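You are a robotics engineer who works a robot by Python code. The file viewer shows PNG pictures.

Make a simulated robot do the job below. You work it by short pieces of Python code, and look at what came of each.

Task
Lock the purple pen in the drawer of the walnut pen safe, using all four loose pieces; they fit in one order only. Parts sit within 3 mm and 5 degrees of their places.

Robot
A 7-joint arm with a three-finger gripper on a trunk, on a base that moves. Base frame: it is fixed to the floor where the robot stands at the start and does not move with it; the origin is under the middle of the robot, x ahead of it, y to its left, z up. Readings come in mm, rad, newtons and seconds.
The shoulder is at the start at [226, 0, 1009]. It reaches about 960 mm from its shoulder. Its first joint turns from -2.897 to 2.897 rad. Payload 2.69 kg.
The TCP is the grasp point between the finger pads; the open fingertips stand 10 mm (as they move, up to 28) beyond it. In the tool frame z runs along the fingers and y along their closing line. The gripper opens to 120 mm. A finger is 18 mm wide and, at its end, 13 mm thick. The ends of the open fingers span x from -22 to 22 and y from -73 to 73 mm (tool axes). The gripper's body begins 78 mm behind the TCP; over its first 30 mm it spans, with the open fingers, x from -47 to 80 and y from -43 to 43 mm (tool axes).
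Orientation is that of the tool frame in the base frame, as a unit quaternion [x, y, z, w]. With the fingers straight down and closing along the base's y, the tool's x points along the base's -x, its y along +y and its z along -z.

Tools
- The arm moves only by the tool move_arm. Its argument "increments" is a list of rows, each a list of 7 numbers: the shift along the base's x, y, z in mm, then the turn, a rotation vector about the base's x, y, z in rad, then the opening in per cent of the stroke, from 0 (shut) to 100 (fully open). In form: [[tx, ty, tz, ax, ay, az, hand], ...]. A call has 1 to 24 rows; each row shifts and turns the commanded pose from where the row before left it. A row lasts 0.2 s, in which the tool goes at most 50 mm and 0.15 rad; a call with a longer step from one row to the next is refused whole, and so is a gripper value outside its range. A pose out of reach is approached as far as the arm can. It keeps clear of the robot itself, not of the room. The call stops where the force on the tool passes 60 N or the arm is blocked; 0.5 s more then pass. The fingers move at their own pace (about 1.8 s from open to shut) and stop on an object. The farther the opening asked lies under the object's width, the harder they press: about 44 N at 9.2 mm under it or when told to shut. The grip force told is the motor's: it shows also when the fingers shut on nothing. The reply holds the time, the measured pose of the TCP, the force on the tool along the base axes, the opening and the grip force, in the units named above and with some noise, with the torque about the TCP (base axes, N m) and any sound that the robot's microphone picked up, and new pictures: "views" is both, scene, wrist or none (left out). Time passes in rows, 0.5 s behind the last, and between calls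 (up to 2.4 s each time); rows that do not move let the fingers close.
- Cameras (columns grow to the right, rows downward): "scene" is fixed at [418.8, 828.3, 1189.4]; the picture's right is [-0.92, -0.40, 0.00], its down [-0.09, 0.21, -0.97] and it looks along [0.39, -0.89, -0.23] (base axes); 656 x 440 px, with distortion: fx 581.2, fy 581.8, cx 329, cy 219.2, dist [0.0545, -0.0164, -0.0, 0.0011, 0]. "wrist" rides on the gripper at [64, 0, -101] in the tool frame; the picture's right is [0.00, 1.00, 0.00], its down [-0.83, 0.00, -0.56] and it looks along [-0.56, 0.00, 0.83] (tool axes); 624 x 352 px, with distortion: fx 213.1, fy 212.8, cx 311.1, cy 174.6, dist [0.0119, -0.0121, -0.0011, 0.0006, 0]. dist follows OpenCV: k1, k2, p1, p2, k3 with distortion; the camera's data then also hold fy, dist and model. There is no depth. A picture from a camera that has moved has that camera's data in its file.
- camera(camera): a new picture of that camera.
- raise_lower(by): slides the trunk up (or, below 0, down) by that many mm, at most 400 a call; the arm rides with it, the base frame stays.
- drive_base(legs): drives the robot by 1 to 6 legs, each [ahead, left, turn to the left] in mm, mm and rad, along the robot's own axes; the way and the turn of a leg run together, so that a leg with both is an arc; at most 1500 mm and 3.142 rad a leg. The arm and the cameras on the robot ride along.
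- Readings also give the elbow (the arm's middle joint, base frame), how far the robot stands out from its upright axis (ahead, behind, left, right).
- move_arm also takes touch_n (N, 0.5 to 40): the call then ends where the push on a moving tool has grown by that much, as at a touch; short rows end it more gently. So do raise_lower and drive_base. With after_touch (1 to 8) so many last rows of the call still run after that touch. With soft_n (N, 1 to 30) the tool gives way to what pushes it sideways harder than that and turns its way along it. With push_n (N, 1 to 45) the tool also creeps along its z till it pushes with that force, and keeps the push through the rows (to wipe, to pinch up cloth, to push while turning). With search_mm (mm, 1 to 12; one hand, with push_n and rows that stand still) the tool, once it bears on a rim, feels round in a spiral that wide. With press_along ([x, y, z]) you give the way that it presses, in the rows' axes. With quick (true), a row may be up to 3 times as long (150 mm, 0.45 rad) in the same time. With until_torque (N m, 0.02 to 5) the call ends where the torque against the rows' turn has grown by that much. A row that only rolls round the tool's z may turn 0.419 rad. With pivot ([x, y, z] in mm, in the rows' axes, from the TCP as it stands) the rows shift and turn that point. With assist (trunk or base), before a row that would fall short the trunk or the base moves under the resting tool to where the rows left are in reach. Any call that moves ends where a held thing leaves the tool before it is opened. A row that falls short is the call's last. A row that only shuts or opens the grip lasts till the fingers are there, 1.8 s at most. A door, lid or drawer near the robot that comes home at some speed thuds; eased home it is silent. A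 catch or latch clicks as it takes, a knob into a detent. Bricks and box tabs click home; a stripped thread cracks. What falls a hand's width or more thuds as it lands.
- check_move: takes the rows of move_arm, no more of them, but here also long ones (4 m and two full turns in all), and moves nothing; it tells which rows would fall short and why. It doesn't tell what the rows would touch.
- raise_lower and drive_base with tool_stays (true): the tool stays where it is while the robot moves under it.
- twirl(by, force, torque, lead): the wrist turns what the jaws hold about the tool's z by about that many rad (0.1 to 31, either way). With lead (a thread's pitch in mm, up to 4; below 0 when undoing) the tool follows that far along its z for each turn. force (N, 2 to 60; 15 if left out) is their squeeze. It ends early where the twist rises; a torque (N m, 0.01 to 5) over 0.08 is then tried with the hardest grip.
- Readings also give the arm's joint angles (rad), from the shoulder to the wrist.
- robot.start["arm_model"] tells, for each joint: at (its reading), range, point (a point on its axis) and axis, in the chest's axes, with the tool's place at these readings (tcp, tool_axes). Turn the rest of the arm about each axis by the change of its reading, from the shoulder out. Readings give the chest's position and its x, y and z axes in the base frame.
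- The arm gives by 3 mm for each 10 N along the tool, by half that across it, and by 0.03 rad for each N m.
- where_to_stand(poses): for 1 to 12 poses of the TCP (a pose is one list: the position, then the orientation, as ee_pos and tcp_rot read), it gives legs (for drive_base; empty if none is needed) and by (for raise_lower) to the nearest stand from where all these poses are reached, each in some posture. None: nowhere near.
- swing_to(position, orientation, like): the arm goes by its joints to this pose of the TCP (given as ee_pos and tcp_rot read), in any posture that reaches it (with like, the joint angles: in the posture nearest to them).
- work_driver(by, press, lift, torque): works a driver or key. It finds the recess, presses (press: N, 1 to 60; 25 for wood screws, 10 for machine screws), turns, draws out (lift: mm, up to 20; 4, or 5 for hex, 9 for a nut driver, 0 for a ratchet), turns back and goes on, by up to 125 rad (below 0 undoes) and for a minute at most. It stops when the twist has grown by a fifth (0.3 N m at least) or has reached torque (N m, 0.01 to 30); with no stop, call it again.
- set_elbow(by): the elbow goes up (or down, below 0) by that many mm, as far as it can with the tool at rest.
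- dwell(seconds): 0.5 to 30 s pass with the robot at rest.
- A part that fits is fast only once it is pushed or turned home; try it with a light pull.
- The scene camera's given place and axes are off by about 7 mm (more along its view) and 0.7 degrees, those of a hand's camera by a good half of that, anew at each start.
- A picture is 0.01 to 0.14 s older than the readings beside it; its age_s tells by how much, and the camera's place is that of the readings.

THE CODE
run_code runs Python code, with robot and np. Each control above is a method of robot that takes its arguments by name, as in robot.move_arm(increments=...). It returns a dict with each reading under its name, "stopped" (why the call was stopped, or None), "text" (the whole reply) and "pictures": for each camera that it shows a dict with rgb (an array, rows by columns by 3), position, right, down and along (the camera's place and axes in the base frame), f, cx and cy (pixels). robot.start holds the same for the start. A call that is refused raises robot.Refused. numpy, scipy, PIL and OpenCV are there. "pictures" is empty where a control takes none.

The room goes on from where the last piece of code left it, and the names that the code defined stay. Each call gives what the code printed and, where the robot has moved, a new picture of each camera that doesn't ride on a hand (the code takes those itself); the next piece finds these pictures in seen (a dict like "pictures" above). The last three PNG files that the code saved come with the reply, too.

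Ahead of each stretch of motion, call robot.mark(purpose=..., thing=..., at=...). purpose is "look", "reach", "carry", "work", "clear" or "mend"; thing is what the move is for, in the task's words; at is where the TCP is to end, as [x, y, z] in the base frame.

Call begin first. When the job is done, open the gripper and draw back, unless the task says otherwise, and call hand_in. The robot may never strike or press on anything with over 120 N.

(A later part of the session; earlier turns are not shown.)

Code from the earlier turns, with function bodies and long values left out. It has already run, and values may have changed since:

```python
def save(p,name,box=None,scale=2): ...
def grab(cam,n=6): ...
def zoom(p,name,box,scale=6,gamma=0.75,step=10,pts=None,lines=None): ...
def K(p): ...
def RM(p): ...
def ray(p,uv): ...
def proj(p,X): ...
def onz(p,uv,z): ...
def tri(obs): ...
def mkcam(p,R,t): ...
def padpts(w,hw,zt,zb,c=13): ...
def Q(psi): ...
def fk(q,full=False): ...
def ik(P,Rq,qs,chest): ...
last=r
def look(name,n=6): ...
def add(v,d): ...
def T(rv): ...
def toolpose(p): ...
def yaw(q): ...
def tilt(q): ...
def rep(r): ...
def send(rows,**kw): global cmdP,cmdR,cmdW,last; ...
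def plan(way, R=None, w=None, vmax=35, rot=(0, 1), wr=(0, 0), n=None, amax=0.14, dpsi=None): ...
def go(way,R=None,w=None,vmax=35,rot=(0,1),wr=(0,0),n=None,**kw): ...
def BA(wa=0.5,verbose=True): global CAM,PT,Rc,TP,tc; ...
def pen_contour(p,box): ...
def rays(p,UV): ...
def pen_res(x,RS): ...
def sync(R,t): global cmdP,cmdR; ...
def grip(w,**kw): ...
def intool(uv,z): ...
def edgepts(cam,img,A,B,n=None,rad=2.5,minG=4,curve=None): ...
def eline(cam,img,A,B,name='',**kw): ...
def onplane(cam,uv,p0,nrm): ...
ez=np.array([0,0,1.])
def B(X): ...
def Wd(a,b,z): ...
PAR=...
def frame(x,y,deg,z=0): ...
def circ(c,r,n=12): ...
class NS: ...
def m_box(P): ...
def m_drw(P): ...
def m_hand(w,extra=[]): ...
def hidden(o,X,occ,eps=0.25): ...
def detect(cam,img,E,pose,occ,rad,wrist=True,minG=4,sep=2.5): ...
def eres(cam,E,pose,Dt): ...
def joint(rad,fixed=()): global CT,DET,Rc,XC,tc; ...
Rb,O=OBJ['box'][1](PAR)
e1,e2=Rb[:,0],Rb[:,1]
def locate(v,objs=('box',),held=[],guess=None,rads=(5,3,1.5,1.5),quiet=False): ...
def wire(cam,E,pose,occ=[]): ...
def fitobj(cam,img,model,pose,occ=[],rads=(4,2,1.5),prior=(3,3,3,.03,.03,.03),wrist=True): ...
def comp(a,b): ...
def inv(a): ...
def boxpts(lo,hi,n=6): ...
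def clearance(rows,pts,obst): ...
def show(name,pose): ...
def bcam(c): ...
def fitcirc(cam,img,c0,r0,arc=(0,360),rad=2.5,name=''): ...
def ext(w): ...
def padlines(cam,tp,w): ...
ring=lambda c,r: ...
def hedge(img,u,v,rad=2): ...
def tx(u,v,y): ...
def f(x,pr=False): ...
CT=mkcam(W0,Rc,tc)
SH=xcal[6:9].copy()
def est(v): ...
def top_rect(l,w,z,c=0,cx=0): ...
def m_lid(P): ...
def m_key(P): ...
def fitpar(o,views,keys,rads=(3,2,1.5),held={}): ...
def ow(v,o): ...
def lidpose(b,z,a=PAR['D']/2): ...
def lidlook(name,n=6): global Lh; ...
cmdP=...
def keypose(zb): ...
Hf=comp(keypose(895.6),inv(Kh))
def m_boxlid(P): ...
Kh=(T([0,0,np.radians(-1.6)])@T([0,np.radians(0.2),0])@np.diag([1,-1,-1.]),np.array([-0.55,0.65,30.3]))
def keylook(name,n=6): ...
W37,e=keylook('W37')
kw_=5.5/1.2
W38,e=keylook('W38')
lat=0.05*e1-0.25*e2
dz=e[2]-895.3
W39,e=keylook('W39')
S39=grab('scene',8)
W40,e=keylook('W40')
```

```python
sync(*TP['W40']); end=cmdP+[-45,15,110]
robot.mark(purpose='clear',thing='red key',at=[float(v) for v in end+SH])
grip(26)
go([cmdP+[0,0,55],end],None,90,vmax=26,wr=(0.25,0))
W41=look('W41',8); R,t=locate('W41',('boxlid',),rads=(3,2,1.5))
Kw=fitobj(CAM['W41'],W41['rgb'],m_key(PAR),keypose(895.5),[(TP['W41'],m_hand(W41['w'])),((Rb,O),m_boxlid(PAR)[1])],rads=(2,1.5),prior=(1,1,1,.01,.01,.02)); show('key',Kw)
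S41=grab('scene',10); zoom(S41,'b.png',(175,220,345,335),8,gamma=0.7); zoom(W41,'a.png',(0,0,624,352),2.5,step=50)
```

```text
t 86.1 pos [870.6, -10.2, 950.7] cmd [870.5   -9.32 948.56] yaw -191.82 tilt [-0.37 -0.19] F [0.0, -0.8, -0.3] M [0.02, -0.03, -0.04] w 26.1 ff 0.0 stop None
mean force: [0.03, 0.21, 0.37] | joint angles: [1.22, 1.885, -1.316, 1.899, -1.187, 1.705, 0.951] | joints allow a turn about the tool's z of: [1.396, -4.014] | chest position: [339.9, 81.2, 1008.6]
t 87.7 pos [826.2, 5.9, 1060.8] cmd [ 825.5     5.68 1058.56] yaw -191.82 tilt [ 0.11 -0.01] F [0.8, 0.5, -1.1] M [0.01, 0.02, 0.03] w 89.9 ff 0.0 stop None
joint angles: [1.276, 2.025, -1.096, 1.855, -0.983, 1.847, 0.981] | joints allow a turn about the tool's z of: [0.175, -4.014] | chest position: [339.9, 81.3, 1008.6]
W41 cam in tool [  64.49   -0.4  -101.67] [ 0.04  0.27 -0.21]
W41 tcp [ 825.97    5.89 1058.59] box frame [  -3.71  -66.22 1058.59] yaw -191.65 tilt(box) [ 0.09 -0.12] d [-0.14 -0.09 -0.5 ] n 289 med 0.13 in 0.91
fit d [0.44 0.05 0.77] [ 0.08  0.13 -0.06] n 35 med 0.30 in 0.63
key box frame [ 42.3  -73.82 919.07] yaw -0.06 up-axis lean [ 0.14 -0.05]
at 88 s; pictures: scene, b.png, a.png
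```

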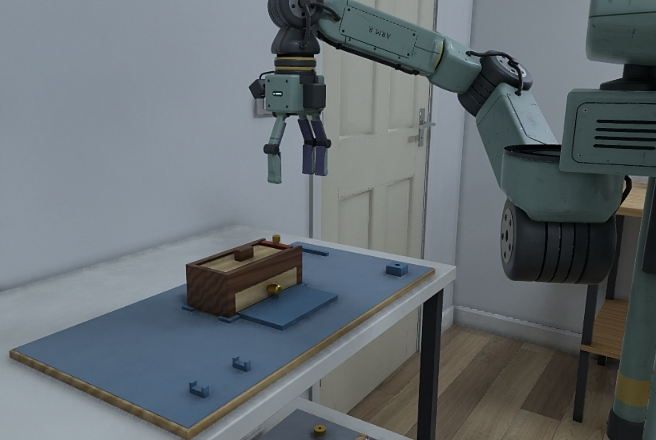

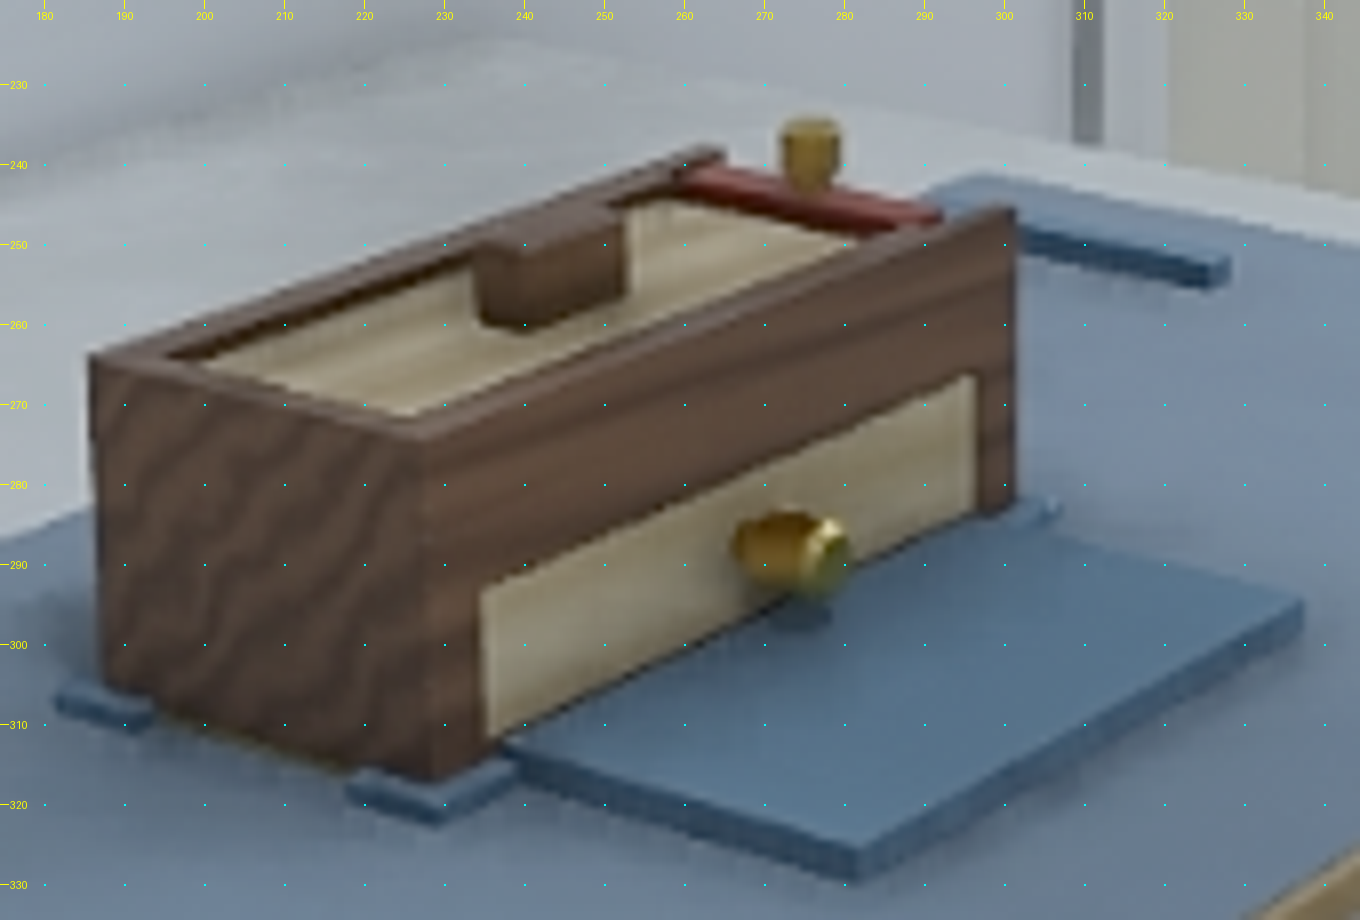

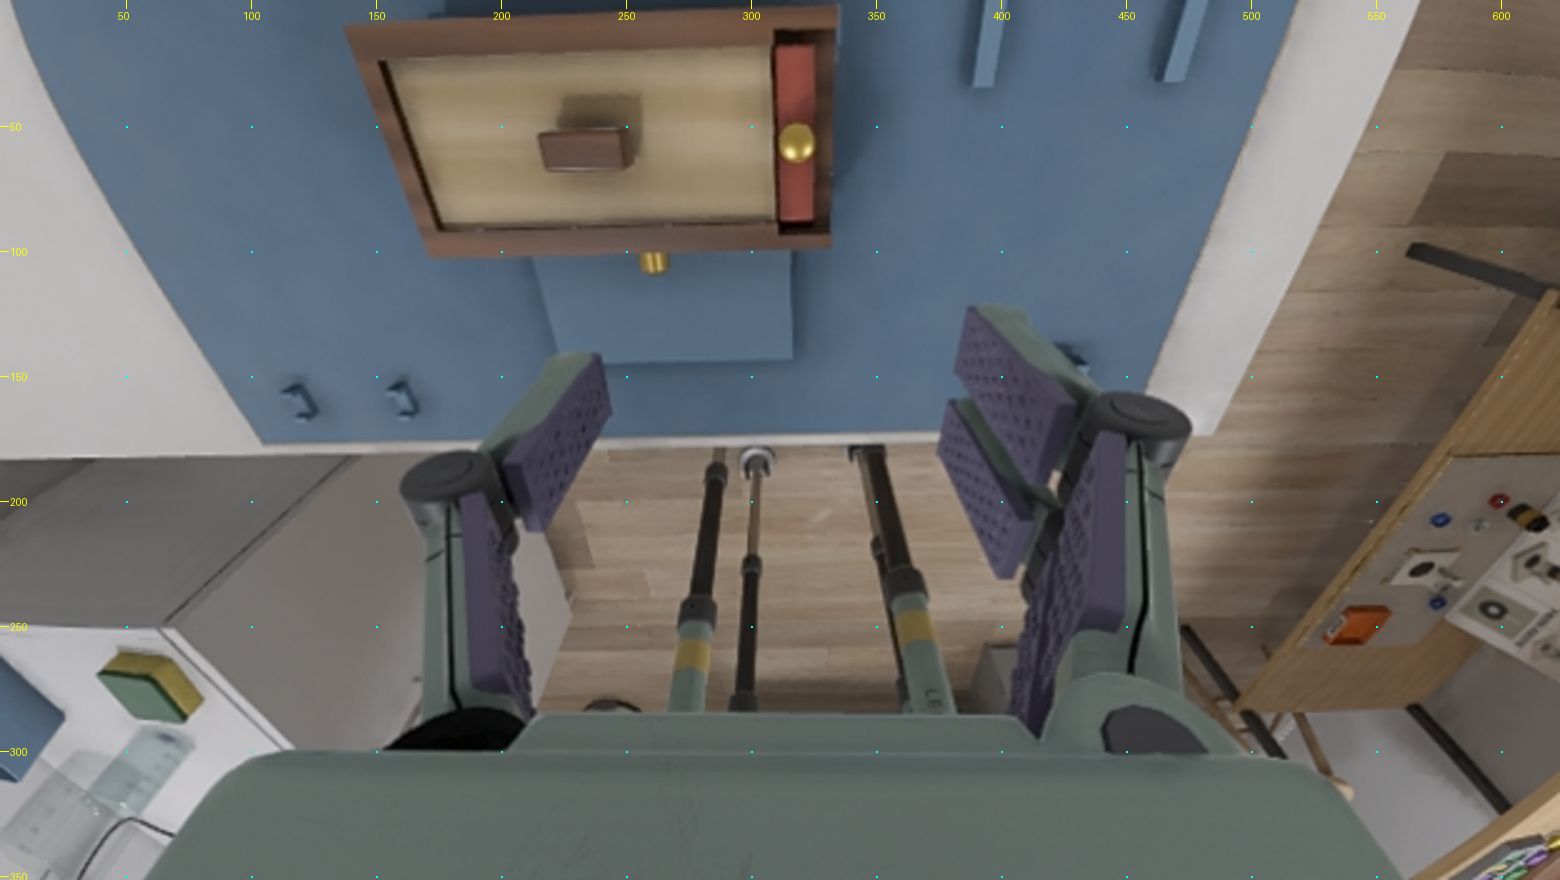

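Request:
hand_in()

```text
Handed in.
```

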